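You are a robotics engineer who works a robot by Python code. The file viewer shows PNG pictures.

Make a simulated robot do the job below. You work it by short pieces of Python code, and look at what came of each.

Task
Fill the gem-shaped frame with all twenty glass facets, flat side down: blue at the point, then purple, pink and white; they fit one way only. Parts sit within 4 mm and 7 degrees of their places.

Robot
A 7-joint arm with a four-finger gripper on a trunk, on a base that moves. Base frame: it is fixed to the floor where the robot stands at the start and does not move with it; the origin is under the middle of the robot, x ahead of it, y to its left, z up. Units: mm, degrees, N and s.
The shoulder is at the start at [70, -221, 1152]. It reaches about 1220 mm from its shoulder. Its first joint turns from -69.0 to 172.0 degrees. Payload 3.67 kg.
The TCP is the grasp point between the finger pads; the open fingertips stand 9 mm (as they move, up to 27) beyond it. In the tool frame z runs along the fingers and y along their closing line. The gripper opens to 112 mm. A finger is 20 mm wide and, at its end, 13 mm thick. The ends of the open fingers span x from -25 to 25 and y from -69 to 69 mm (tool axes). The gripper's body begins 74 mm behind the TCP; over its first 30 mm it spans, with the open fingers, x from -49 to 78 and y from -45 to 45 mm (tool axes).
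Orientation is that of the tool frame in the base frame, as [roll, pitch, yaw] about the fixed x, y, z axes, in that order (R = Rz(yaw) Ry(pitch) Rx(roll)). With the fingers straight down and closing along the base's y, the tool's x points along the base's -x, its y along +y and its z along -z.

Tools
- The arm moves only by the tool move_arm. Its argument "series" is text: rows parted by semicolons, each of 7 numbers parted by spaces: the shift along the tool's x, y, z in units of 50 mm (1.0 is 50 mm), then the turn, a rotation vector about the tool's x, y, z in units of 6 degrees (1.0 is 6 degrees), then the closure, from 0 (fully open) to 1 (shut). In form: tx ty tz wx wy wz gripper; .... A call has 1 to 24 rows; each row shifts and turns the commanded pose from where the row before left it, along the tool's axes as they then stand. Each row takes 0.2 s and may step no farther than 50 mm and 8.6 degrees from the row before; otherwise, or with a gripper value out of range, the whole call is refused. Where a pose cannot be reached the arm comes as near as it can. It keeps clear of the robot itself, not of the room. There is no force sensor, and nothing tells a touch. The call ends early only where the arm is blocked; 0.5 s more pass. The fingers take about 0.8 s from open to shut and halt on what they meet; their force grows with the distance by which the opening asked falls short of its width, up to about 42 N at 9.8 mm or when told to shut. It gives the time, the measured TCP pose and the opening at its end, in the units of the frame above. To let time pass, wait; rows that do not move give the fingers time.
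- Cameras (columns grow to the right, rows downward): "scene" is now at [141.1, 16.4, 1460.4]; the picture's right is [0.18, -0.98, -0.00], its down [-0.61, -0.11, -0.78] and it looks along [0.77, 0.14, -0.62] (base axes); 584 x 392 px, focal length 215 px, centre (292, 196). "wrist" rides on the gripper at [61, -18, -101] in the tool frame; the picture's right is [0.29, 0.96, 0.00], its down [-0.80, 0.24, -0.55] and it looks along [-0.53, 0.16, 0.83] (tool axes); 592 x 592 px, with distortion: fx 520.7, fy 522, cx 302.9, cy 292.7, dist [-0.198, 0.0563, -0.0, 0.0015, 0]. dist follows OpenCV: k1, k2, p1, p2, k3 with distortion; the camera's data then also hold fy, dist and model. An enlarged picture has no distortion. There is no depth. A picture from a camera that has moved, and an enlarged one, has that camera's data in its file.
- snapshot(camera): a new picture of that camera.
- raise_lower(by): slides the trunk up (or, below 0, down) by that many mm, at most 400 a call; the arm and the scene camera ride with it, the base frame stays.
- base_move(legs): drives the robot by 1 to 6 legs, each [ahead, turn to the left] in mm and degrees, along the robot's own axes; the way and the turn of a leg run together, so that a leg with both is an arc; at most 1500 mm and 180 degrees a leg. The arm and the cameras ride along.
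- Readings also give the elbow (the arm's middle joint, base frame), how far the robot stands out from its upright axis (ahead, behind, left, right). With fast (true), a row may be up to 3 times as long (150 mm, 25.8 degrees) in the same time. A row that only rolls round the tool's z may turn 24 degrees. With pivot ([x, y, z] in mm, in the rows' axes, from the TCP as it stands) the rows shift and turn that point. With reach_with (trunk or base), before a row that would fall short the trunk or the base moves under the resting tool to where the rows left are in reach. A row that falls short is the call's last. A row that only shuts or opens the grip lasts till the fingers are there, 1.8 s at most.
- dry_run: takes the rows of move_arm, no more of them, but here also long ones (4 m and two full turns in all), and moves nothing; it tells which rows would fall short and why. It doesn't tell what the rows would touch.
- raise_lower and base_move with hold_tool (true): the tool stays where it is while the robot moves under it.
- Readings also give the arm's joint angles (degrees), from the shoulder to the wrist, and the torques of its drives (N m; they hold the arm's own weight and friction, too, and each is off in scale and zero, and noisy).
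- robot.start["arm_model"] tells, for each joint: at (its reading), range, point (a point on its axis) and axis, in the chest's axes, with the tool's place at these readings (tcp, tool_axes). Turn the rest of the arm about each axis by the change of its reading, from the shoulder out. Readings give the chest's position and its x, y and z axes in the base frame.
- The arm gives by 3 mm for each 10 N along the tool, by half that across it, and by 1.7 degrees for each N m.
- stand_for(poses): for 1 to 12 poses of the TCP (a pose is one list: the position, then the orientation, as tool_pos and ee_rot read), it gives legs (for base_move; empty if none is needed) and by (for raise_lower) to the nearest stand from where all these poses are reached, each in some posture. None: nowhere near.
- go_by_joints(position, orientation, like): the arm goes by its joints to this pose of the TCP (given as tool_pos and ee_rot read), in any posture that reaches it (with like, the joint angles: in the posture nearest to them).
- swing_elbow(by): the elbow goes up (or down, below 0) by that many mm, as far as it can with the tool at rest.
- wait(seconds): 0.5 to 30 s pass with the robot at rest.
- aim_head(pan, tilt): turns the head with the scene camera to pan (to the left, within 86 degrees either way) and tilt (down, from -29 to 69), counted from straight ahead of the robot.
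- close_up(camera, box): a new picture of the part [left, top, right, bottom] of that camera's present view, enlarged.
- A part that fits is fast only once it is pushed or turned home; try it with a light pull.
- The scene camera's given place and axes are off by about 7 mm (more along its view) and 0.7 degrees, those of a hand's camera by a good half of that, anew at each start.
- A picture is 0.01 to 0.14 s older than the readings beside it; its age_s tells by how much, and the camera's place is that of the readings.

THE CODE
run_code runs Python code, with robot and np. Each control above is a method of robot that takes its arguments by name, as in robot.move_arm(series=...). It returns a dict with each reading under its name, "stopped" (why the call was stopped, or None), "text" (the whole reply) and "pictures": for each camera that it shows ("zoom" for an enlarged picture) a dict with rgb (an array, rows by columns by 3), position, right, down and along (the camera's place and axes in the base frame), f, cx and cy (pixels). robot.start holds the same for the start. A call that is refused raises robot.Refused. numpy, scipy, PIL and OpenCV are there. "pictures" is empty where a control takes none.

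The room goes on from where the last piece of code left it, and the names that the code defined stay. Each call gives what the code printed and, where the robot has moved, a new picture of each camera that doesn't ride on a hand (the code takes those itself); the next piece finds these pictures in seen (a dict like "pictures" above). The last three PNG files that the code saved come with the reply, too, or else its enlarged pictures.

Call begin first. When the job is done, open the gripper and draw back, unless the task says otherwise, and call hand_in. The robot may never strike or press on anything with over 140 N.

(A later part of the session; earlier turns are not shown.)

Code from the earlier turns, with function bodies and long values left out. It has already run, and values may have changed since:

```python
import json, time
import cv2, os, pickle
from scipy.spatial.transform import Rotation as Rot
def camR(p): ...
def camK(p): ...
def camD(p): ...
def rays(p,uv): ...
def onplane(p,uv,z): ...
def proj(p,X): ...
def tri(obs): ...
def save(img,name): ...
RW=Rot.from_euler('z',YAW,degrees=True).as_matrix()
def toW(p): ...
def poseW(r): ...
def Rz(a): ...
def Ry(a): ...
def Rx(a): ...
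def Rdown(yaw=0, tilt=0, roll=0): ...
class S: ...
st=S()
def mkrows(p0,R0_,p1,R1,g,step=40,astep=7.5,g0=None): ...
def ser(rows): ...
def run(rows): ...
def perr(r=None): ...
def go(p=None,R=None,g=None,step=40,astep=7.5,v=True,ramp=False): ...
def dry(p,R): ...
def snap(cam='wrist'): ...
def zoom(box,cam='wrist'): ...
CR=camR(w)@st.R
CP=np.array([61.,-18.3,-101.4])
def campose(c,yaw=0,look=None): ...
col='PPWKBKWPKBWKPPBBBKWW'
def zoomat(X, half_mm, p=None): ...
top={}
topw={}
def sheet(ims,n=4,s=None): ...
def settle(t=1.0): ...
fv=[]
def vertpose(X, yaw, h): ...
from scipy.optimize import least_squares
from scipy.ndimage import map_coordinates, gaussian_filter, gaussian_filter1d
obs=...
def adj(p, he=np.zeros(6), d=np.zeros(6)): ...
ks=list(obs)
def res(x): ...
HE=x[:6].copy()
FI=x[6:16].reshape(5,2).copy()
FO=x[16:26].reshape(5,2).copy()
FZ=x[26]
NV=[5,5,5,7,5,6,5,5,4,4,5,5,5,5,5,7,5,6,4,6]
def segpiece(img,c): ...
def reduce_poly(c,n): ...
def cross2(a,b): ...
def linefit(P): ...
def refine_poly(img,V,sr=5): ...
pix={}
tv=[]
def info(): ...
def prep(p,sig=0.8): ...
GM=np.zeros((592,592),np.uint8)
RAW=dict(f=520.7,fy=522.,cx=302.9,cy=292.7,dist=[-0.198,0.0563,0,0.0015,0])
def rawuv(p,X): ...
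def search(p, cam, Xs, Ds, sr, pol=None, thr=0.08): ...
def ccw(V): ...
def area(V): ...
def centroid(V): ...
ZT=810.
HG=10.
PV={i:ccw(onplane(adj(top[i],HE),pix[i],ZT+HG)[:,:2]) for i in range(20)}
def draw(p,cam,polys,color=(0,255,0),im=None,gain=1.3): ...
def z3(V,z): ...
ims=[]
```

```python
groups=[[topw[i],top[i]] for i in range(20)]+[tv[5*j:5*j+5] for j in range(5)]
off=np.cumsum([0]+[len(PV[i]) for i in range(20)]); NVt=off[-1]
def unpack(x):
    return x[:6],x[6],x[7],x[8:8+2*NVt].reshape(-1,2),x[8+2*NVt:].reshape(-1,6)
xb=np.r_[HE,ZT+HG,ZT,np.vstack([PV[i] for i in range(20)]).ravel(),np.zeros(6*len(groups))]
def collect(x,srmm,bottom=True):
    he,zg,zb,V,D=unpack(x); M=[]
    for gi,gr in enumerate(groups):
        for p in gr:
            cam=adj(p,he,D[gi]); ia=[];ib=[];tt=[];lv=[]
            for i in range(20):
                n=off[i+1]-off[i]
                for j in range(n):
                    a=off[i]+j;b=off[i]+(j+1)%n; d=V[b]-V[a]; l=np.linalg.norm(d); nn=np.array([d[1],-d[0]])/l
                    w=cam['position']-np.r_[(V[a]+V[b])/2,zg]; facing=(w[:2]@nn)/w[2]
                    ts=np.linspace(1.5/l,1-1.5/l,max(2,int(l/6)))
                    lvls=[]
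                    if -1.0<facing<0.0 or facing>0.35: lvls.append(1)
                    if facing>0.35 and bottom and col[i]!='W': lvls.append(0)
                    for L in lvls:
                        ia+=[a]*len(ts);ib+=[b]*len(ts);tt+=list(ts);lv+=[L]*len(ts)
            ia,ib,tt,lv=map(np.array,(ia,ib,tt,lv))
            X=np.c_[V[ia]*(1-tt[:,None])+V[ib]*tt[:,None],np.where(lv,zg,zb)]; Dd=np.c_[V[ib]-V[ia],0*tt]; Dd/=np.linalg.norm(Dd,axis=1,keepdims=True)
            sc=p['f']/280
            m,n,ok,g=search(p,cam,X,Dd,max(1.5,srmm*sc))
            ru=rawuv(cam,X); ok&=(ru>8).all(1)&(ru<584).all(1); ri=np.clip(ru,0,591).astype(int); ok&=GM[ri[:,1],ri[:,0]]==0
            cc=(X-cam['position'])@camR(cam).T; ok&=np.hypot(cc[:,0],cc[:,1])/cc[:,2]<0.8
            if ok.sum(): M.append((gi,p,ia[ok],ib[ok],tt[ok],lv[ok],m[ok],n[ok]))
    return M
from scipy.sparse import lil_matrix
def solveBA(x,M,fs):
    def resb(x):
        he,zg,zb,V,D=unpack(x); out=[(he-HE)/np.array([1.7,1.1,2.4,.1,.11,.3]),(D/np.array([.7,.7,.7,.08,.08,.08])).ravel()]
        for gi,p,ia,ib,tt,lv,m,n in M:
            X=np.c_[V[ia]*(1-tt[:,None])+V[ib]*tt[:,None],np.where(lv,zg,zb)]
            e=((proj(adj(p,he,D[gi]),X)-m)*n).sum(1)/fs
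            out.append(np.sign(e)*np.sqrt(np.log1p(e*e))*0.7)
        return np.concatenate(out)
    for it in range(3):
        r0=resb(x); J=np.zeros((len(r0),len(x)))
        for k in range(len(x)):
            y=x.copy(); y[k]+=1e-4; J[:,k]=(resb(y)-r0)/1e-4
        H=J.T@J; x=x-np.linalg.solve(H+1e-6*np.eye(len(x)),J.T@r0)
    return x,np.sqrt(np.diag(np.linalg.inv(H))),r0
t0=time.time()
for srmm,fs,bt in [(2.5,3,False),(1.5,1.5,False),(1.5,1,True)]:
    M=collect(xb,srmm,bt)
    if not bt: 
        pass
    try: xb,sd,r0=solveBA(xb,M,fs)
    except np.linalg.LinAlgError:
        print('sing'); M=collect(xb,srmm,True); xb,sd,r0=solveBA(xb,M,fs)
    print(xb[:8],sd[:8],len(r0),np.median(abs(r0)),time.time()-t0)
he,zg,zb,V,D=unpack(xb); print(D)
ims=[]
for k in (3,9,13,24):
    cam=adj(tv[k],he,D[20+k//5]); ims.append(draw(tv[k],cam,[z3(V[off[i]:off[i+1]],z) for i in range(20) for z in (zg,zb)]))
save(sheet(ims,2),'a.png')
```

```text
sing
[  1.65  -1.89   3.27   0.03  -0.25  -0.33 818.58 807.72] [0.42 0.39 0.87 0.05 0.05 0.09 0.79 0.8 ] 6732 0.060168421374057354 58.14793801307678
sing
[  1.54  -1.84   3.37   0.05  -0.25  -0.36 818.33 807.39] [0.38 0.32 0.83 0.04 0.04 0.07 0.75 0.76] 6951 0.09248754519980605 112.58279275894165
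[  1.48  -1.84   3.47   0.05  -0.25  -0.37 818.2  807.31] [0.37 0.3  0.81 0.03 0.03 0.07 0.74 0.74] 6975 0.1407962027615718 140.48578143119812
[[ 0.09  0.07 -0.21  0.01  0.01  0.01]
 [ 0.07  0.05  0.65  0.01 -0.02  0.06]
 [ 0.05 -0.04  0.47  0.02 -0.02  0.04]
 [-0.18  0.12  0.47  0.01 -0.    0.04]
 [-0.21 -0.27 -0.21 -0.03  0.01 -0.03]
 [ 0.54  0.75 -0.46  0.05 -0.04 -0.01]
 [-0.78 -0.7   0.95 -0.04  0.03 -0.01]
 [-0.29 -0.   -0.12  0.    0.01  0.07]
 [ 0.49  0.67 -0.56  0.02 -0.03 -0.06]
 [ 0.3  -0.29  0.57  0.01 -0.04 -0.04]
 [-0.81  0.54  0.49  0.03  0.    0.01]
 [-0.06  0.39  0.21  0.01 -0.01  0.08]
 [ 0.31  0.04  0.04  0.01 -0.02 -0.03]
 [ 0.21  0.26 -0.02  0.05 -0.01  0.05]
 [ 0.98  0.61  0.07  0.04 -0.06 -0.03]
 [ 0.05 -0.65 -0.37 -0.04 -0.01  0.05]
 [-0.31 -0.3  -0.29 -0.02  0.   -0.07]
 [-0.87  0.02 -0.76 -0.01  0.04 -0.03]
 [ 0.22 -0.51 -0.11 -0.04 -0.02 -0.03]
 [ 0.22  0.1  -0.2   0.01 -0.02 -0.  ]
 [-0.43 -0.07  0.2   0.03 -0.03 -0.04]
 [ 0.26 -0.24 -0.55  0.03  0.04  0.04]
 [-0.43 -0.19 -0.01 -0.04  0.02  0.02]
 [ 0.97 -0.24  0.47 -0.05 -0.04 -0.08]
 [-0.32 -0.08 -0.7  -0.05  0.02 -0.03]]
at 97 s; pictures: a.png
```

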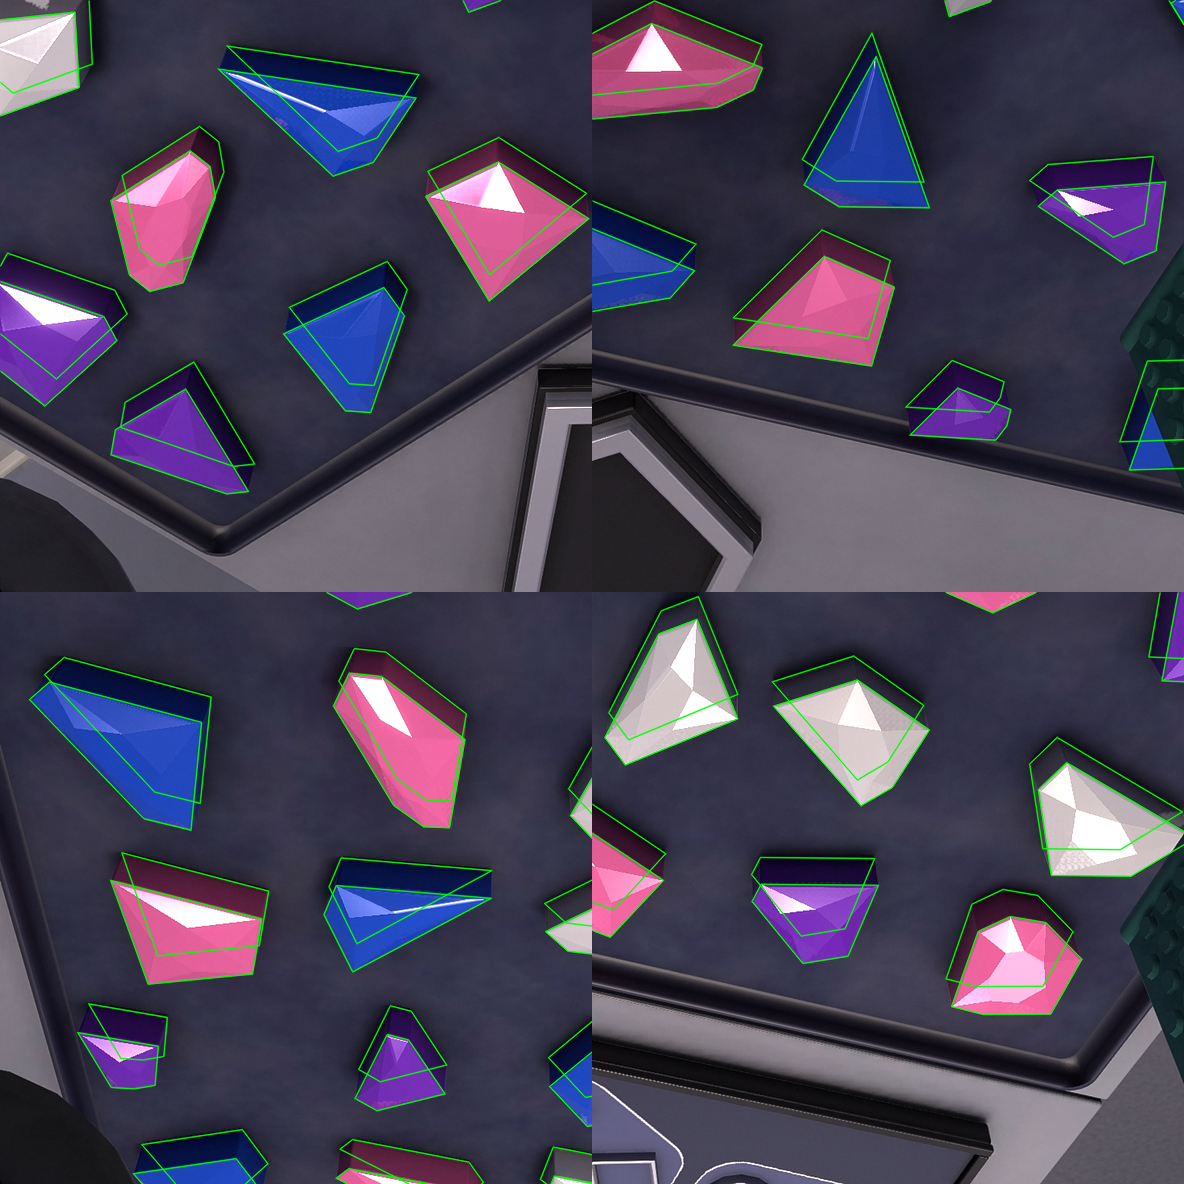

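```python
HE=he.copy(); ZG=zg; ZT=zb; HG=zg-zb
PV={i:V[off[i]:off[i+1]].copy() for i in range(20)}
PC={i:centroid(PV[i]) for i in range(20)}
SH={i:PV[i]-PC[i] for i in range(20)}
pickle.dump(dict(HE=HE,PV=PV,ZG=ZG,ZT=ZT),open('cal.pkl','wb'))
def res(x):
    X=np.c_[x[:20].reshape(10,2),np.full(10,x[20])]; out=[]
    for j,k in enumerate(ks):
        d=x[21+6*j:27+6*j]; out+= [(proj(adj(fv[k],HE,d),X)-obs[k]).ravel()/0.8, d[:3]/0.7,d[3:]/0.08]
    return np.concatenate(out)
s=least_squares(res,np.r_[FI.ravel(),FO.ravel(),FZ,np.zeros(30)]); x=s.x
FI=x[:10].reshape(5,2).copy(); FO=x[10:20].reshape(5,2).copy(); FZ=x[20]; FD=x[21:].reshape(5,6); print(FI,FO,FZ,FD)
def offset(V,d):
    e=np.roll(V,-1,0)-V; n=np.c_[e[:,1],-e[:,0]]/np.linalg.norm(e,axis=1)[:,None]; c=(n*V).sum(1)+d
    return np.array([np.linalg.solve([n[j-1],n[j]],[c[j-1],c[j]]) for j in range(len(V))])
def angles(V):
    a=np.roll(V,-1,0)-V; b=np.roll(V,1,0)-V; return np.degrees(np.arctan2(cross2(a,b),(a*b).sum(1)))%360
def lens(V): return np.linalg.norm(np.roll(V,-1,0)-V,axis=1)
print(area(FI),angles(FI),lens(FI))
for d in (0,0.5,0.6,0.7,0.8): print(d,sum(area(offset(SH[i],d)) for i in SH))
for i in range(20):
    Q=offset(SH[i],0.6); print(i,col[i],'%.0f'%area(Q),' '.join('<%.1f> %.1f'%(a,l) for a,l in zip(angles(Q),lens(Q))))
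try:
    import shapely; print(shapely.__version__)
except Exception as e: print(e)
try:
    import matplotlib; print(matplotlib.__version__)
except Exception as e: print(e)
```

```text
[[ 666.72 -494.16]
 [ 778.54 -599.09]
 [ 826.12 -558.69]
 [ 827.84 -434.35]
 [ 781.22 -392.81]] [[ 654.94 -494.14]
 [ 778.36 -609.63]
 [ 833.88 -562.68]
 [ 835.87 -430.79]
 [ 780.95 -382.29]] 817.3312240487578 [[-0.43  0.24 -0.74  0.03  0.04  0.01]
 [ 0.5  -1.29 -0.16 -0.05 -0.02 -0.08]
 [-0.06  0.22  0.01  0.02 -0.   -0.02]
 [ 0.26  0.53  0.43 -0.03  0.02  0.06]
 [-0.28  0.3   0.46 -0.01 -0.02 -0.03]]
19460.961053392166 [ 84.69  96.48 131.14 130.91  96.79] [153.35  62.42 124.35  62.44 152.91]
0 18166.5634863909
0.5 19407.9207740808
0.6 19660.86673533056
0.7 19915.370864484245
0.8 20171.433161541856
0 P 1157 <68.5> 31.6 <143.5> 13.1 <102.5> 39.7 <140.9> 8.2 <84.5> 51.3
1 P 1386 <124.8> 10.4 <128.1> 32.4 <95.8> 29.3 <114.1> 34.6 <77.2> 40.0
2 W 1072 <130.9> 31.6 <105.6> 22.6 <135.7> 21.0 <76.9> 47.2 <91.0> 11.5
3 K 1188 <126.3> 19.8 <143.2> 11.1 <132.3> 10.7 <132.9> 32.4 <101.4> 11.0 <160.1> 20.9 <103.8> 24.8
4 B 1091 <96.0> 37.1 <120.9> 8.6 <101.0> 43.3 <137.7> 13.0 <84.4> 36.4
5 K 966 <124.6> 27.1 <143.7> 8.3 <108.1> 11.2 <132.0> 33.8 <156.6> 10.6 <138.8> 7.4 <96.3> 29.6
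6 W 877 <74.5> 40.8 <88.4> 10.7 <151.4> 20.6 <105.1> 24.9 <120.6> 22.8
7 P 813 <117.3> 29.7 <76.6> 33.5 <109.8> 7.7 <128.3> 29.5 <108.0> 14.1
8 K 1168 <111.5> 23.4 <96.8> 42.8 <65.4> 42.2 <86.3> 31.8
9 B 850 <69.3> 51.4 <42.4> 43.8 <105.1> 12.3 <143.3> 24.5
10 W 844 <125.9> 10.7 <91.6> 33.2 <98.2> 31.3 <84.9> 10.9 <139.4> 34.3
11 K 1013 <171.8> 29.7 <110.3> 22.9 <97.4> 28.1 <96.6> 40.1 <63.9> 9.9
12 P 463 <106.4> 7.6 <160.7> 7.5 <116.7> 19.9 <92.4> 25.3 <63.9> 27.6
13 P 634 <115.6> 24.2 <89.6> 28.2 <133.4> 7.6 <89.6> 33.5 <111.8> 9.7
14 B 956 <107.5> 20.5 <120.5> 19.8 <110.6> 28.3 <90.5> 25.7 <110.8> 24.3
15 B 1238 <122.8> 29.1 <130.5> 10.6 <121.1> 8.3 <151.5> 24.7 <147.4> 20.4 <108.8> 12.3 <153.9> 8.3 <144.1> 20.8
16 B 1262 <141.6> 34.3 <123.6> 21.0 <95.0> 37.4 <84.3> 42.5 <95.6> 8.1
17 K 904 <90.5> 46.9 <123.0> 11.0 <130.3> 10.4 <132.9> 13.0 <130.1> 41.8 <113.2> 8.1
18 W 699 <82.7> 34.7 <64.2> 34.3 <84.7> 20.0 <128.5> 20.7
19 W 1079 <82.6> 23.0 <134.0> 13.7 <154.0> 7.2 <136.5> 31.2 <82.0> 20.4 <130.8> 33.9
No module named 'shapely'
No module named 'matplotlib'
at 97 s; pictures: none, as the robot has not moved
```

```python
def R2(a): c,s=np.cos(a),np.sin(a); return np.array([[c,-s],[s,c]])
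Q={i:offset(SH[i],0.52) for i in range(20)}
Qi={i:offset(SH[i],-0.3).astype(np.float32) for i in range(20)}
Fr=FI.copy(); Frb=offset(Fr,0.5).astype(np.float32)
org=Fr.min(0)-5; RS=2; shp=tuple((np.ceil((Fr.max(0)+5-org)*RS)).astype(int)[::-1])
def rast(polys,im=None,val=1):
    im=np.zeros(shp,np.uint8) if im is None else im
    for P in polys: cv2.fillPoly(im,[np.round((P-org)*RS*16).astype(np.int32)],val,cv2.LINE_8,4)
    return im
FM=rast([Fr]); ker=cv2.getStructuringElement(cv2.MORPH_ELLIPSE,(11,11))
def place(V,T): return V@R2(T[2]).T+T[:2]
def inside(P,q): 
    e=np.roll(P,-1,0)-P; return (cross2(e,q-P)/np.linalg.norm(e,axis=1)).min()
def contact(P,E):
    a=P;b=np.roll(P,-1,0);tot=0
    A=E[:,0];B=E[:,1];d=B-A;L=np.linalg.norm(d,axis=1);d=d/L[:,None]
    for j in range(len(P)):
        ta=((a[j]-A)*d).sum(1);tb=((b[j]-A)*d).sum(1);ha=cross2(d,a[j]-A);hb=cross2(d,b[j]-A)
        ov=np.minimum(tb,L)-np.maximum(ta,0); m=(ov>0)&(tb>ta)
        if m.any():
            t0=np.maximum(ta,0)[m];t1=np.minimum(tb,L)[m];s=(hb-ha)[m]/(tb-ta)[m]
            h0=ha[m]+s*(t0-ta[m]);h1=ha[m]+s*(t1-ta[m])
            tot+=(ov[m]*np.exp(-(h0**2+h1**2)/2/0.8**2)*(abs(s)<0.12)*(1+0.5*((abs(ta)<1.5)*1.+(abs(tb-L)<1.5)))[m]).sum()
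    return tot
def expand(state):
    score,pl=state
    polys=[place(Q[i],T) for i,T in pl.items()]; pin=[place(Qi[i],T).astype(np.float32) for i,T in pl.items()]
    free=rast(polys,FM.copy(),0); er=cv2.erode(free,ker)
    ys,xs=np.nonzero(er)
    if len(xs)==0: return []
    pts=np.c_[xs,ys]/RS+org; q=pts[np.argmin(np.linalg.norm(pts-Fr[0],axis=1))]
    E=[(Fr[j],Fr[(j+1)%5]) for j in range(5)]+[(P[(j+1)%len(P)],P[j]) for P in polys for j in range(len(P))]
    E=np.array(E); d=E[:,1]-E[:,0]; L=np.linalg.norm(d,axis=1); d/=L[:,None]
    t=np.clip(((q-E[:,0])*d).sum(1),0,L); near=(np.linalg.norm(E[:,0]+d*t[:,None]-q,axis=1)<7)&(cross2(d,q-E[:,0])>0)
    allv=np.vstack([Fr]+polys); out=[]
    for k in np.nonzero(near)[0]:
        ta=(allv-E[k,0])@d[k]; h=cross2(d[k],allv-E[k,0]); m=(abs(h)<1.2)&(ta>-1)&(ta<L[k]+1)&(abs(ta-t[k])<55)
        anch=[]
        for x_ in np.r_[0,L[k],ta[m]]:
            if abs(x_-t[k])<55 and all(abs(x_-y_)>0.8 for y_ in anch): anch.append(x_)
        for i in range(20):
            if i in pl: continue
            n=len(Q[i])
            for j in range(n):
                e=Q[i][(j+1)%n]-Q[i][j]; th=np.arctan2(d[k,1],d[k,0])-np.arctan2(e[1],e[0]); Rr=R2(th)
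                for x_ in anch:
                    A=E[k,0]+d[k]*x_
                    for vv in ([j] if x_<t[k]-3 else [(j+1)%n] if x_>t[k]+3 else [j,(j+1)%n]):
                        T=np.r_[A-Rr@Q[i][vv],th]; P=place(Q[i],T)
                        if inside(P,q)<1: continue
                        Pi=place(Qi[i],T).astype(np.float32)
                        ov=area(Pi)-cv2.intersectConvexConvex(Pi,Frb)[0]
                        if ov>6: continue
                        for O in pin:
                            ov+=cv2.intersectConvexConvex(Pi,O)[0]
                            if ov>6: break
                        if ov>6: continue
                        out.append((score+contact(P,E)-2*ov-0.55*lens(P).sum(),{**pl,i:T}))
    return out
beam=[(0,{})]; t0=time.time()
for stp in range(20):
    c=[]
    for b in beam: c+=expand(b)
    c.sort(key=lambda s:-s[0]); nb=[]
    for s_ in c:
        if any(set(s_[1])==set(o[1]) and all(np.linalg.norm(s_[1][i][:2]-o[1][i][:2])<2.5 and abs(np.sin((s_[1][i][2]-o[1][i][2])/2))<0.06 for i in o[1]) for o in nb): continue
        nb.append(s_)
        if len(nb)>=25: break
    if not nb: break
    beam=nb; print(stp,len(c),[round(b[0]) for b in beam[:4]],list(beam[0][1]),round(time.time()-t0))
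    if time.time()-t0>200: break
CO={'P':(130,50,190),'B':(40,80,220),'K':(230,100,150),'W':(220,215,215)}
def topix(P,s=5): P=np.atleast_2d(P); return np.c_[(-370-P[:,1])*s,(850-P[:,0])*s]
def drawsol(pl,s=5,extra=None):
    im=np.zeros((int(205*s),int(270*s),3),np.uint8)+25
    cv2.polylines(im,[np.round(topix(FI,s)*16).astype(np.int32)],True,(200,200,200),1,cv2.LINE_AA,4)
    for i,T in pl.items():
        cv2.fillPoly(im,[np.round(topix(place(SH[i],T),s)*16).astype(np.int32)],CO[col[i]],cv2.LINE_AA,4)
        cv2.putText(im,str(i),tuple((topix(T[:2],s)[0]+[-12,8]).astype(int)),0,0.8,(0,0,0),2)
    return im
save(drawsol(beam[0][1]),'a.png')
```

```text
0 48 [38, 21, 12, 12] [16] 0
1 102 [62, 49, 32, 25] [4, 9] 2
2 1794 [99, 73, 63, 60] [4, 9, 16] 4
3 1032 [110, 106, 83, 82] [16, 18, 1, 0] 8
4 737 [154, 117, 117, 114] [4, 9, 16, 15, 14] 12
5 1663 [199, 164, 163, 160] [4, 9, 16, 15, 14, 1] 16
6 256 [265, 214, 208, 187] [4, 9, 16, 15, 14, 1, 0] 19
7 904 [305, 259, 255, 254] [4, 9, 16, 15, 14, 1, 0, 12] 22
8 552 [342, 297, 295, 295] [4, 9, 16, 15, 14, 1, 0, 12, 13] 24
9 1471 [352, 351, 344, 343] [4, 9, 16, 15, 14, 1, 0, 12, 13, 3] 28
10 1384 [369, 342, 339, 336] [4, 9, 16, 15, 14, 1, 0, 12, 13, 3, 5] 34
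11 924 [446, 418, 415, 413] [4, 9, 16, 15, 14, 1, 0, 12, 13, 3, 5, 7] 40
12 325 [450, 414, 412, 411] [4, 9, 16, 15, 14, 1, 0, 12, 13, 3, 5, 7, 17] 43
13 181 [556, 518, 517, 514] [4, 9, 16, 15, 14, 1, 0, 12, 13, 3, 5, 7, 17, 11] 44
14 440 [601, 575, 563, 563] [4, 9, 16, 15, 14, 1, 0, 12, 13, 3, 5, 7, 17, 11, 18] 46
15 106 [761, 735, 723, 716] [4, 9, 16, 15, 14, 1, 0, 12, 13, 3, 5, 7, 17, 11, 18, 8] 48
16 181 [873, 847, 835, 828] [4, 9, 16, 15, 14, 1, 0, 12, 13, 3, 5, 7, 17, 11, 18, 8, 2] 49
17 14 [976, 924, 766, 755] [4, 9, 16, 15, 14, 1, 0, 12, 13, 3, 5, 7, 17, 11, 18, 8, 2, 6] 50
18 20 [1049, 960, 930, 926] [4, 9, 16, 15, 14, 1, 0, 12, 13, 3, 5, 7, 17, 11, 18, 8, 2, 6, 10] 50
19 6 [1173] [4, 9, 16, 15, 14, 1, 0, 12, 13, 3, 5, 7, 17, 11, 18, 8, 2, 6, 10, 19] 51
at 97 s; pictures: a.png
```

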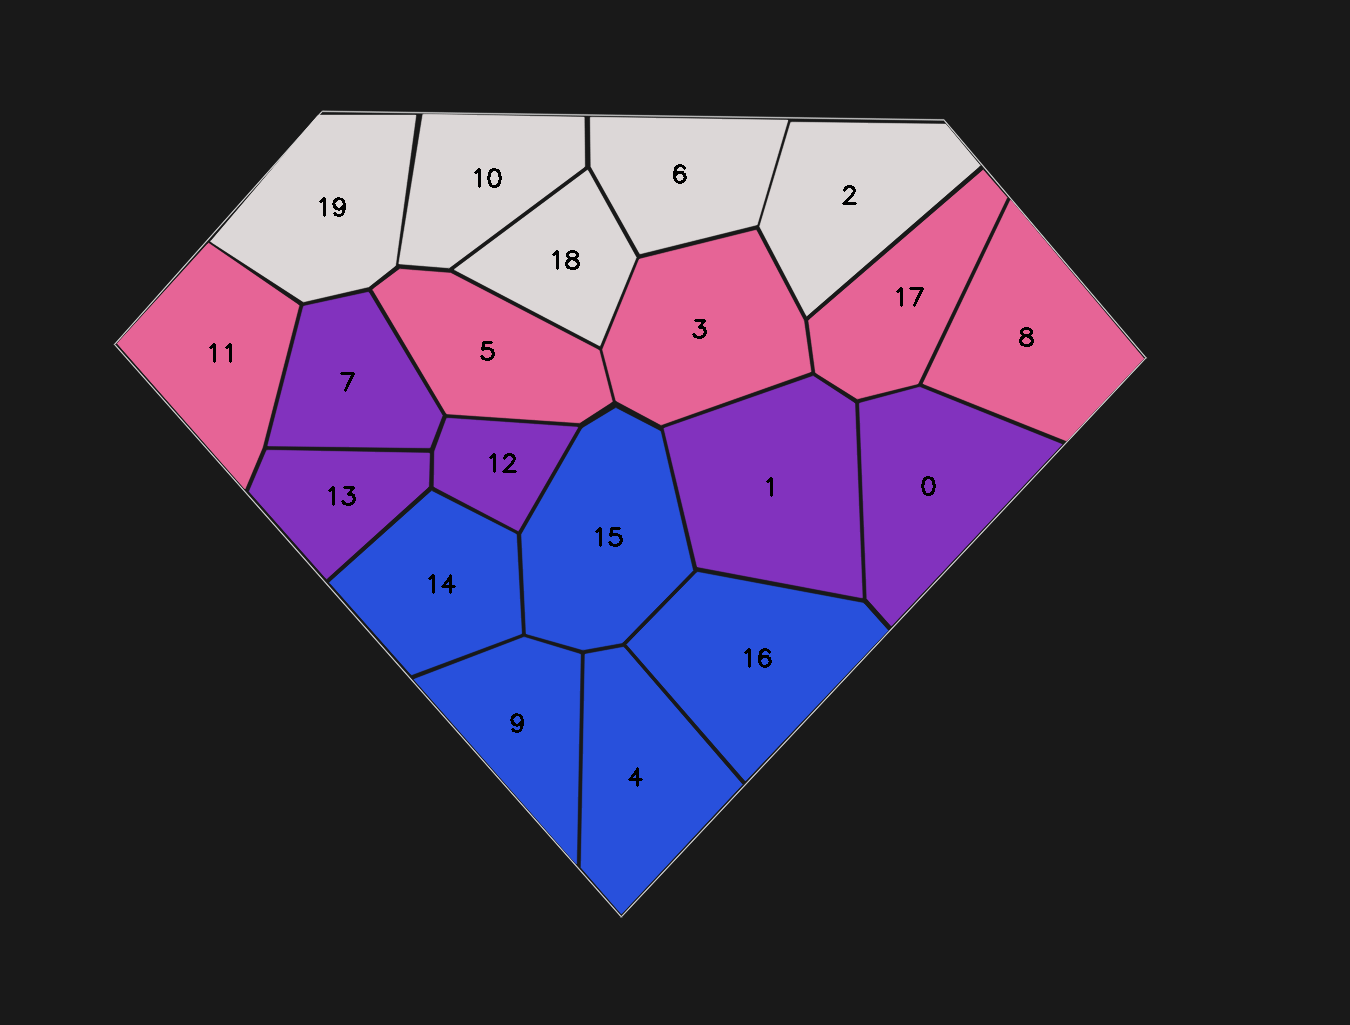

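```python
SOL={i:T.copy() for i,T in beam[0][1].items()}
pickle.dump(dict(HE=HE,PV=PV,ZG=ZG,ZT=ZT,SOL=SOL,FI=FI,FO=FO,FZ=FZ),open('cal.pkl','wb'))
go([680,-330,1130],Rdown(-20)); info()
r=robot.base_move(legs=[[-320,0],[0,25],[305,0],[0,-25.8]]); print(r['text'])
st.last=r; r=settle(); st.p,st.R=poseW(r); info(); print(st.p)
```

```text
at [ 680. -330. 1130.] err [ 1.5 -1.9  0.6] [ 0.28 -0.1  -0.1 ] w 112.0 q [169.7, -7.5, -19.4, 126.8, 14.7, -46.7, -8.1]
elbow [ 345.79 -166.62 1652.6 ] out [600.0, 280.0, 300.0, 413.0] q [169.7, -7.5, -19.4, 126.8, 14.7, -46.7, -8.1] chest [ 148.28   -0.29 1152.1 ]
t: 106.4
tool_pos: [668.8, 27.5, 1128.5]
ee_rot: [-179.9, 0.0, -179.9]
width: 112.0
joint angles: [169.6, -7.5, -19.3, 126.8, 14.4, -46.6, -8.0]
joint torques: [23.41, -0.55, -3.32, -15.44, -0.19, -0.11, 0.0]
elbow: [300.4, 68.7, 1655.1]
trunk travel left (down, up): [-600.0, 240.0]
robot x, y, heading: [54.8, 159.2, 20.0]
stands out: [601.0, 280.0, 300.0, 413.0]
chest position: [55.3, 158.1, 1151.0]
chest axes: [[0.9396, 0.3422, -0.0003], [-0.3422, 0.9396, 0.0], [0.0003, 0.0001, 1.0]]
head pan, tilt: [-25.0, 48.0]
elbow [ 301.61  -38.59 1656.  ] out [600.0, 280.0, 300.0, 414.0] q [169.6, -7.5, -19.3, 126.8, 14.4, -46.6, -8.0] chest [ 107.16  128.19 1151.  ]
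[ 635.91 -209.32 1128.5 ]
at 107 s; pictures: scene
```

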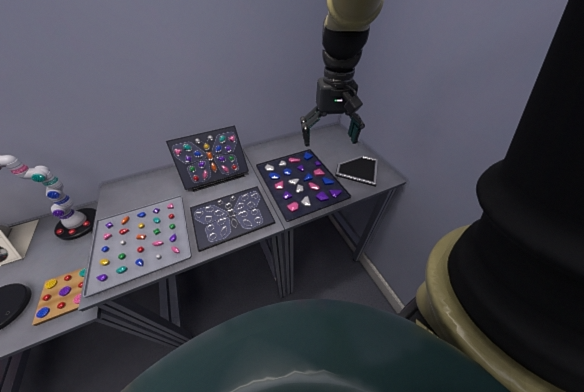

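```python
go([700,-330,1100],Rdown(-20))
go([820,-480,930],Rdown(-10)); info()
gp={}
for g in (0.4,0.55,0.65,0.75,0.85,1.0):
    go(g=g,v=False); r=settle(1.0); gp[g]=(r['width'],snap(),zoom([0,0,400,400])); print(g,r['width'],perr())
save(sheet([gp[g][1]['rgb'] for g in gp],3),'a.png')
```

```text
at [ 700. -330. 1100.] err [-1.2   1.21 -2.5 ] [ 0.12 -0.26  0.1 ] w 112.0 q [160.0, 2.7, -26.3, 115.4, 9.4, -45.7, -12.8]
at [ 820. -480.  930.] err [-0.73  0.49  0.3 ] [ 0.3  -0.05  0.1 ] w 112.0 q [137.0, 19.9, -23.7, 91.5, 4.3, -42.1, -24.1]
elbow [ 530.45 -291.79 1479.6 ] out [787.0, 280.0, 300.0, 682.0] q [137.0, 19.9, -23.7, 91.5, 4.3, -42.1, -24.1] chest [ 106.8   128.11 1152.1 ]
0.4 67.3 (array([-0.99,  1.22, -1.4 ]), array([ 0.3 , -0.05,  0.1 ]))
0.55 50.1 (array([-0.66,  0.67, -1.1 ]), array([ 0.3 , -0.05,  0.  ]))
0.65 39.0 (array([-0.68,  0.9 , -1.4 ]), array([ 0.3 , -0.05,  0.  ]))
0.75 28.0 (array([ 0.56,  0.22, -1.1 ]), array([ 0.41,  0.03, -0.  ]))
0.85 17.5 (array([-0.39,  0.25, -1.6 ]), array([ 0.41,  0.03, -0.  ]))
1.0 0.0 (array([-1.  ,  0.05, -1.  ]), array([-0.08,  0.12,  0.  ]))
at 121 s; pictures: scene, a.png
```

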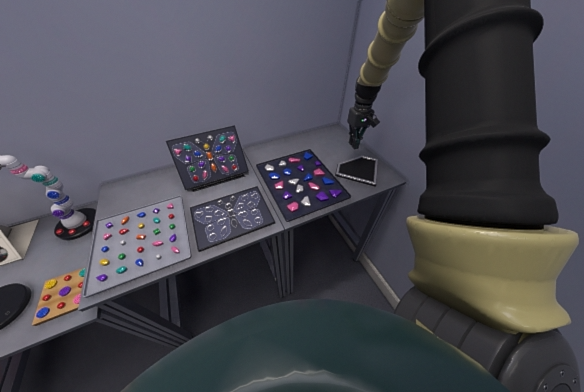

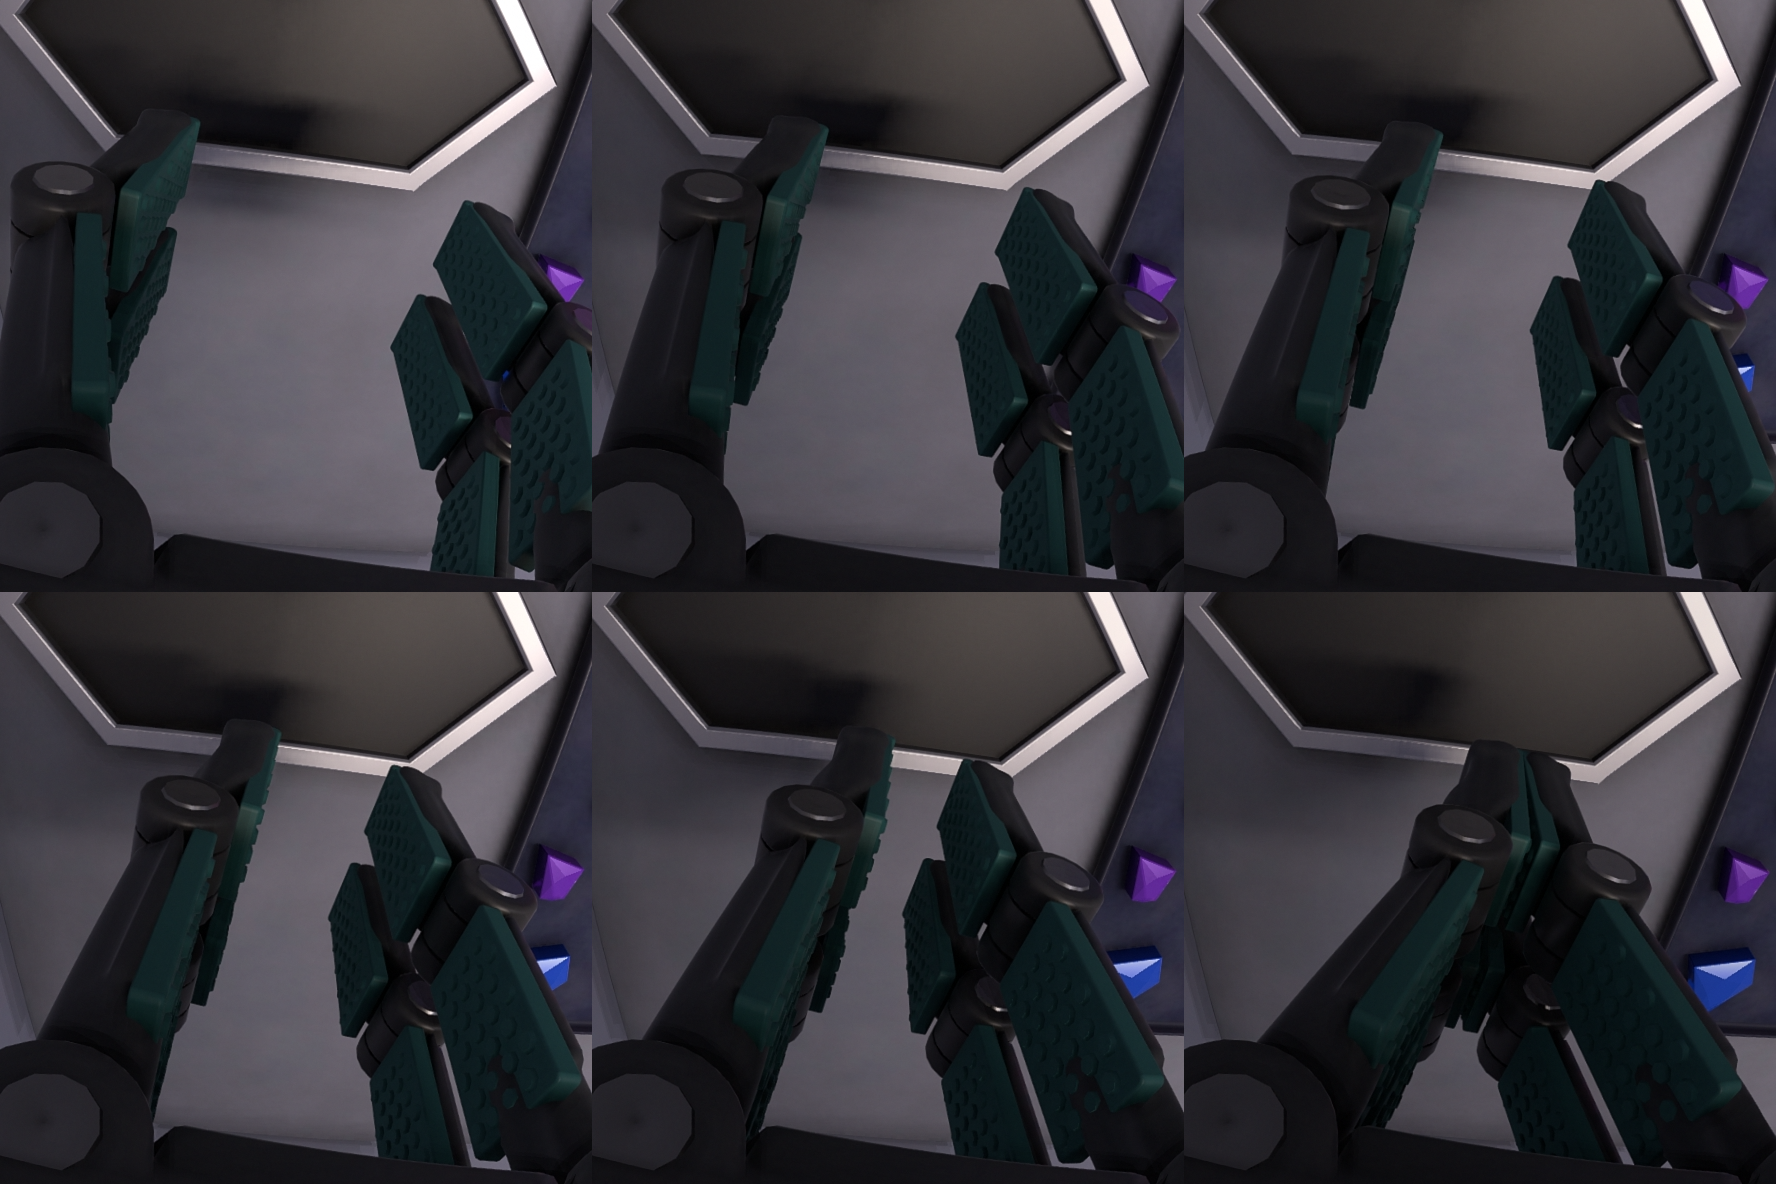

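```python
go(g=0.7,v=False); r=settle(1.0); print(r['width'])
zs=[zoom([200,100,320,220]),zoom([350,160,470,280]),zoom([310,250,430,370]),zoom([470,20,570,120])]
save(sheet([np.clip(z['rgb']*2.0,0,255).astype(np.uint8) for z in zs[:3]]+[zs[3]['rgb']],2),'a.png')
```

```text
34.0
at 123 s; pictures: scene, a.png
```

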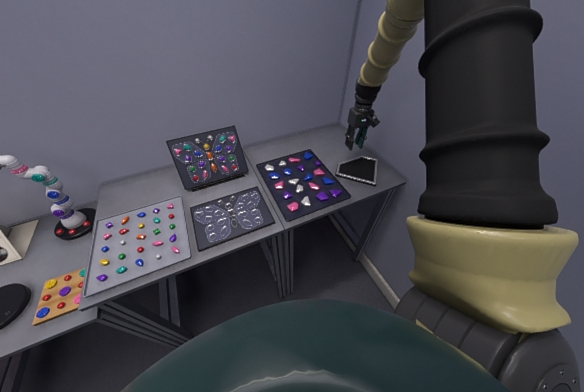

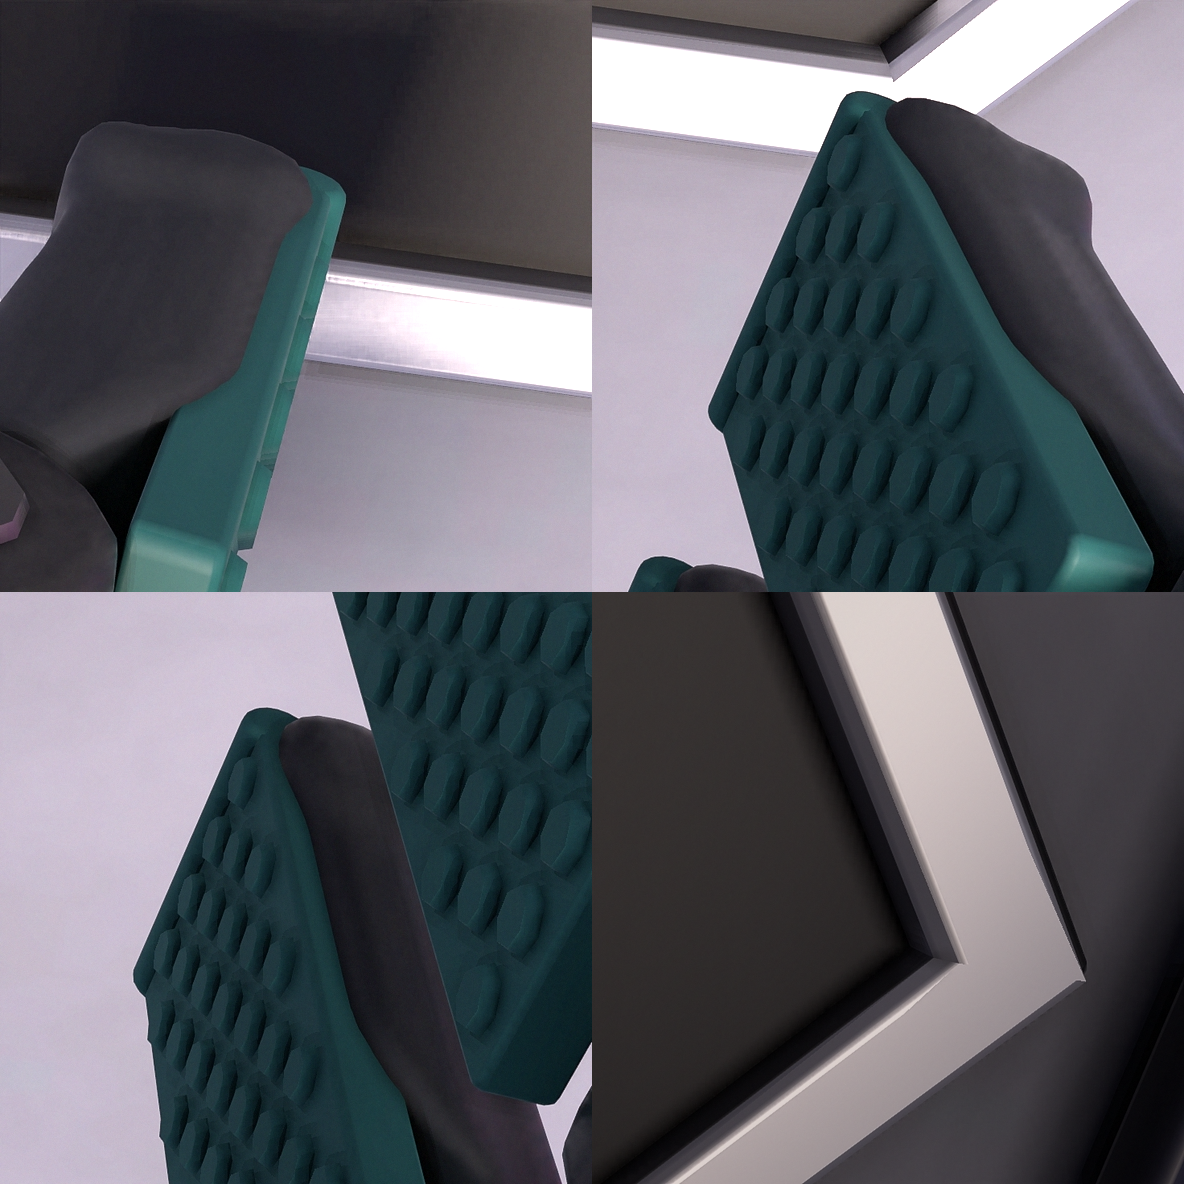

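```python
CPt=CP+HE[:3]; CRt=(Rot.from_rotvec(np.radians(HE[3:])).as_matrix()@CR.T).T
def toolcam(p):
    q=dict(p); q['position']=CPt; q['right'],q['down'],q['along']=CRt; return q
def hit(p,uv,ax,val):
    d=rays(p,uv); o=np.array(p['position'],float); return o+d*((val-o[ax])/d[:,ax])[:,None]
print(hit(toolcam(zs[1]),[(848-592,95),(711-592,412)],1,17),hit(toolcam(zs[2]),[(250,714-592),(134,980-592)],1,17))
print(hit(toolcam(zs[1]),[(848-592,95)],0,24.5),hit(toolcam(zs[1]),[(711-592,412)],0,5.5),hit(toolcam(zs[2]),[(134,980-592)],0,-24.5),hit(toolcam(zs[0]),[(342,188)],0,24.5))
save(sheet([np.clip(gp[g][2]['rgb']*1.6,0,255).astype(np.uint8) for g in (0.55,0.65,0.85,1.0)],2),'a.png')
```

```text
[[24.86 17.   22.84]
 [ 5.7  17.   22.56]] [[ -4.47  17.    22.38]
 [-24.14  17.    22.28]]
[[24.5  17.36 23.99]] [[ 5.5  17.13 22.99]] [[-24.5   17.15  22.77]] [[ 24.5  -17.18  24.1 ]]
at 123 s; pictures: a.png
```

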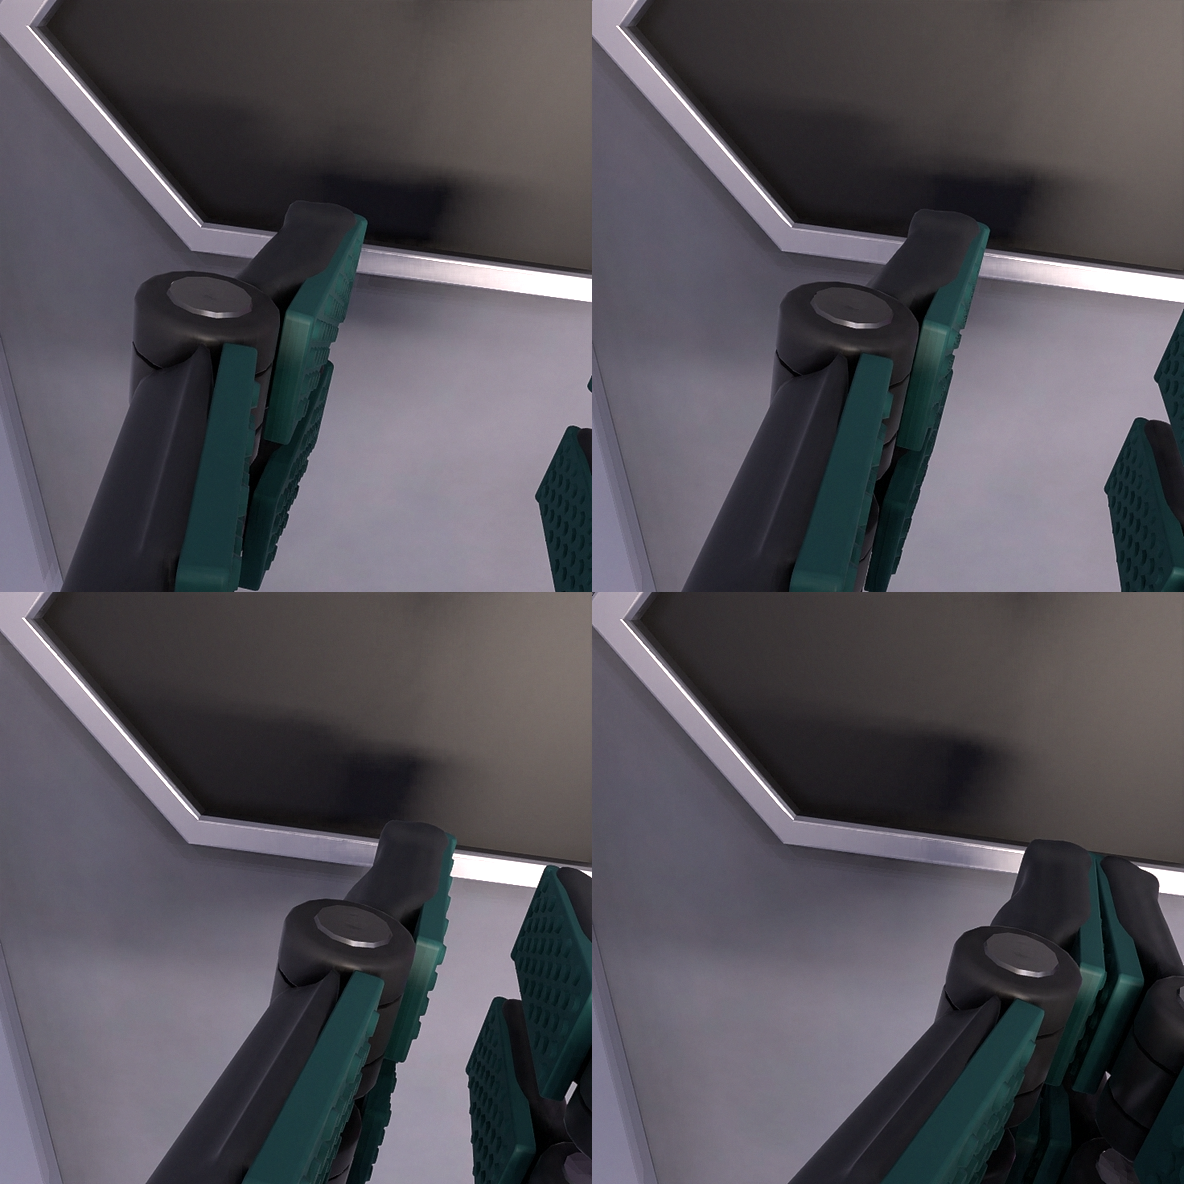

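```python
go(g=0.0,v=False)
def predcam():
    cam=dict(RAW); cam['position']=st.p+st.R@CPt; cam['right'],cam['down'],cam['along']=CRt@st.R.T; return cam
def zoomat(X,half_mm):
    cam=predcam(); u=proj(cam,X)[0]; d=(np.array(X)-cam['position'])@cam['along']; h=float(np.clip(half_mm/d*520,20,296))
    x0=np.clip(u[0]-h,0,592-2*h); y0=np.clip(u[1]-h,0,592-2*h)
    return zoom([x0,y0,x0+2*h,y0+2*h])
rv=[]
for X,yaw,h in [((800,-470,817),-16,75),((770,-530,817),-106,75)]:
    p,R=vertpose(np.array(X,float),yaw,h); go([p[0],p[1],930],R,v=False); go(p,R); settle(); info()
    g_=[snap(),zoom([90,20,510,440])]+[zoomat(np.r_[FI[k],FZ],14) for k in ((2,3,4) if yaw==-16 else (1,2,0))]; rv.append(g_)
save(sheet([rv[0][0]['rgb'],rv[0][2]['rgb'],rv[0][3]['rgb'],rv[1][0]['rgb'],rv[1][2]['rgb'],rv[1][3]['rgb']],3),'a.png')
```

```text
at [ 746.02 -470.9   892.  ] err [-0.91  0.14 -3.3 ] [ 0.1  -0.03 -0.  ] w 112.3 q [139.4, 20.7, -26.2, 102.6, 5.3, -32.8, -21.8]
elbow [ 511.16 -295.65 1494.4 ] out [712.0, 280.0, 300.0, 674.0] q [139.4, 20.7, -26.2, 102.6, 5.3, -32.8, -21.8] chest [ 107.27  127.94 1150.8 ]
at [ 769.1  -476.02  892.  ] err [ 0.78 -1.59 -2.1 ] [ 0.16 -0.15  0.1 ] w 112.3 q [128.5, 6.6, -38.9, 98.8, 40.7, -42.2, 42.1]
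elbow [ 592.46 -181.67 1446.6 ] out [749.0, 280.0, 300.0, 669.0] q [128.5, 6.7, -38.9, 98.7, 40.8, -42.1, 42.1] chest [ 107.21  128.07 1150.4 ]
at 133 s; pictures: scene, a.png
```

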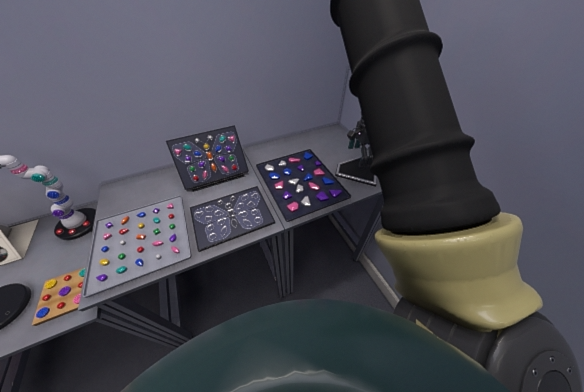

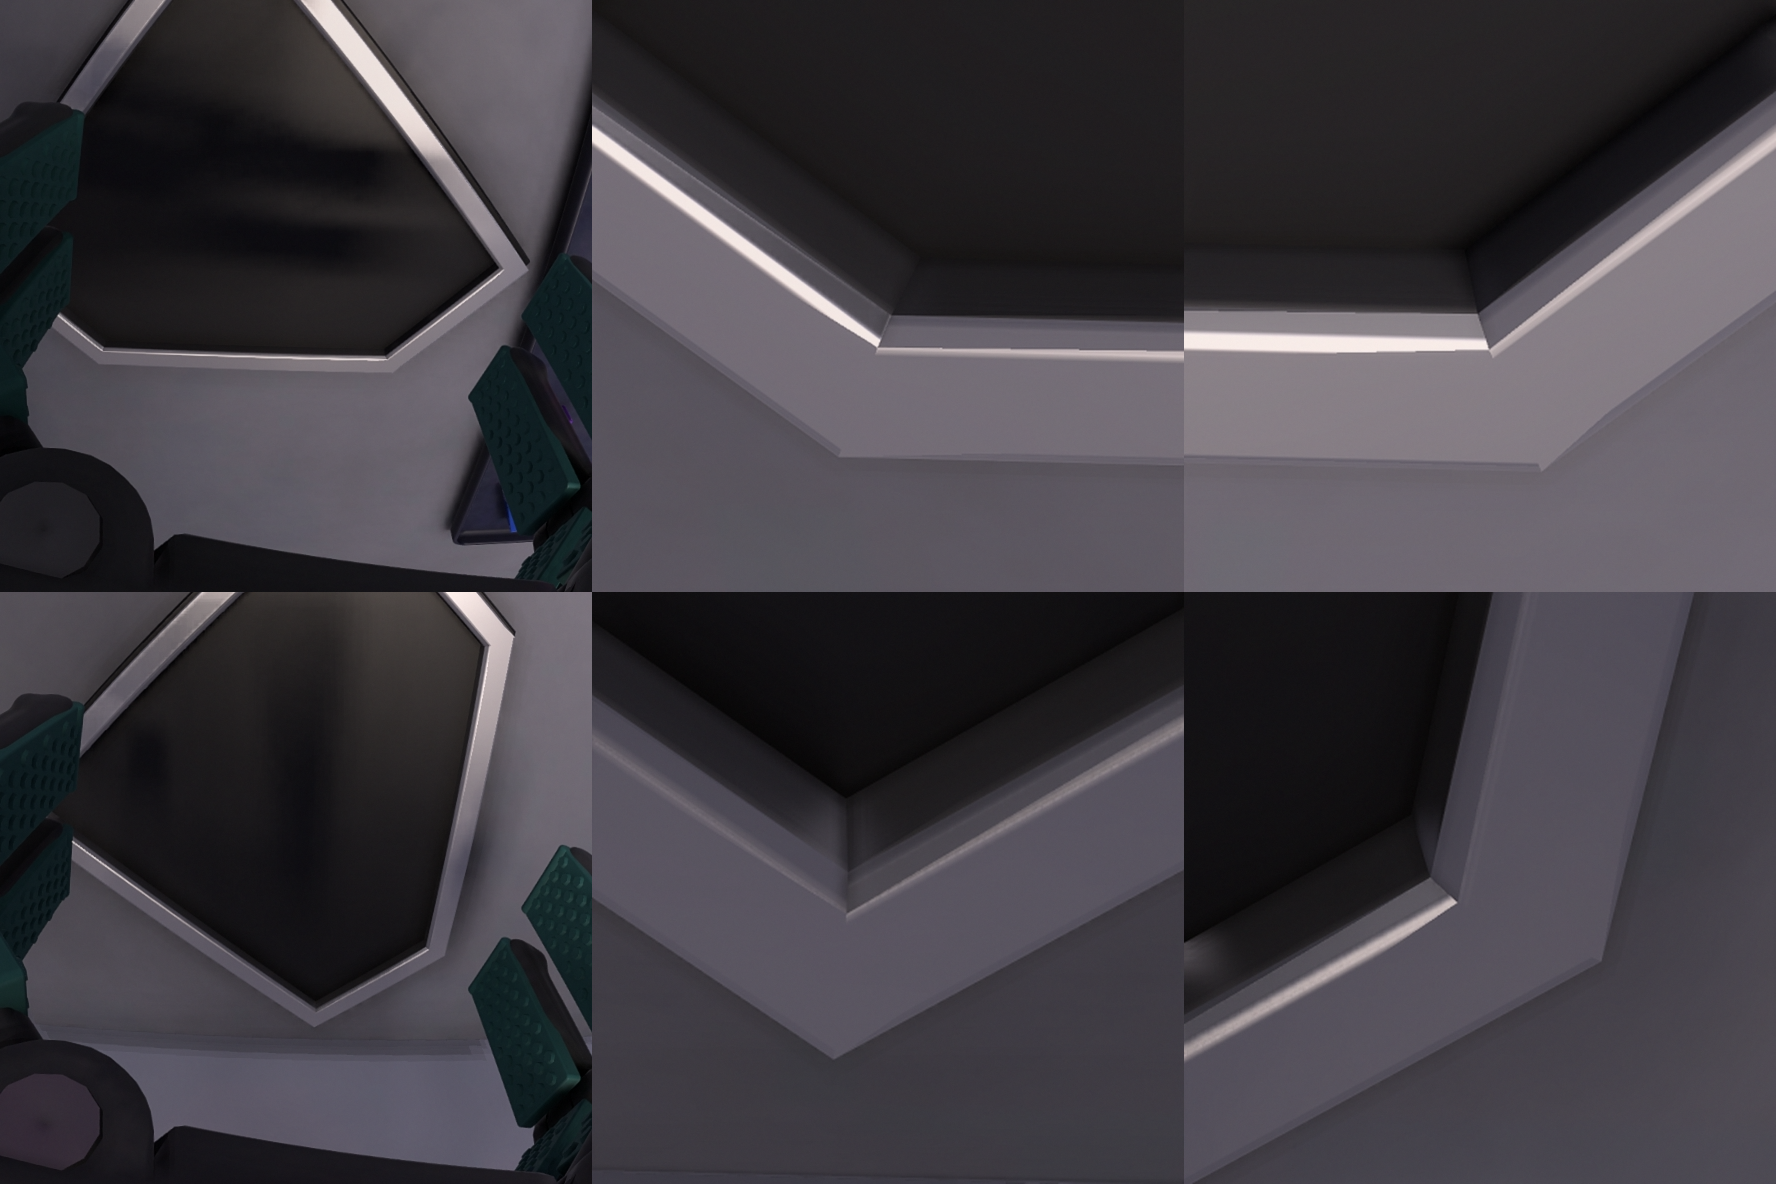

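```python
A=adj(rv[0][2],HE); B=adj(rv[1][3],HE)
pa=np.array([(917,255),(892,316),(877,349),(842,456)])-[592,0]; pb=np.array([(1413,812),(1431,878),(1458,903),(1602,961)])-[1184,592]
XX=[tri([(A,a),(B,b)]) for a,b in zip(pa,pb)]
for X,e in XX: print(X,X-XX[2][0],e)
print(FI[2],FO[2],FZ)
def enh(im,g=0.5,mx=None):
    f=im.astype(np.float32)/255; f=f**g; f=(f-f.min())/(np.percentile(f,99)-f.min()); return (np.clip(f,0,1)*255).astype(np.uint8)
save(sheet([enh(rv[0][2]['rgb']),enh(rv[1][3]['rgb']),enh(rv[0][4]['rgb']),enh(rv[1][4]['rgb'])],2),'a.png')
```

```text
[ 824.32 -557.64  810.38] [-0.9   0.16 -6.64] [array([ 12.7 , -12.42]), array([ 8.27, 16.5 ])]
[ 824.03 -557.21  815.81] [-1.19  0.59 -1.21] [array([ 11.94, -11.85]), array([ 7.81, 15.62])]
[ 825.22 -557.81  817.02] [0. 0. 0.] [array([ 12.68, -12.63]), array([ 8.29, 16.64])]
[ 832.81 -561.28  817.03] [ 7.59 -3.47  0.01] [array([ 11.13, -11.37]), array([ 7.48, 14.89])]
[ 826.12 -558.69] [ 833.88 -562.68] 817.3312240487578
at 133 s; pictures: a.png
```

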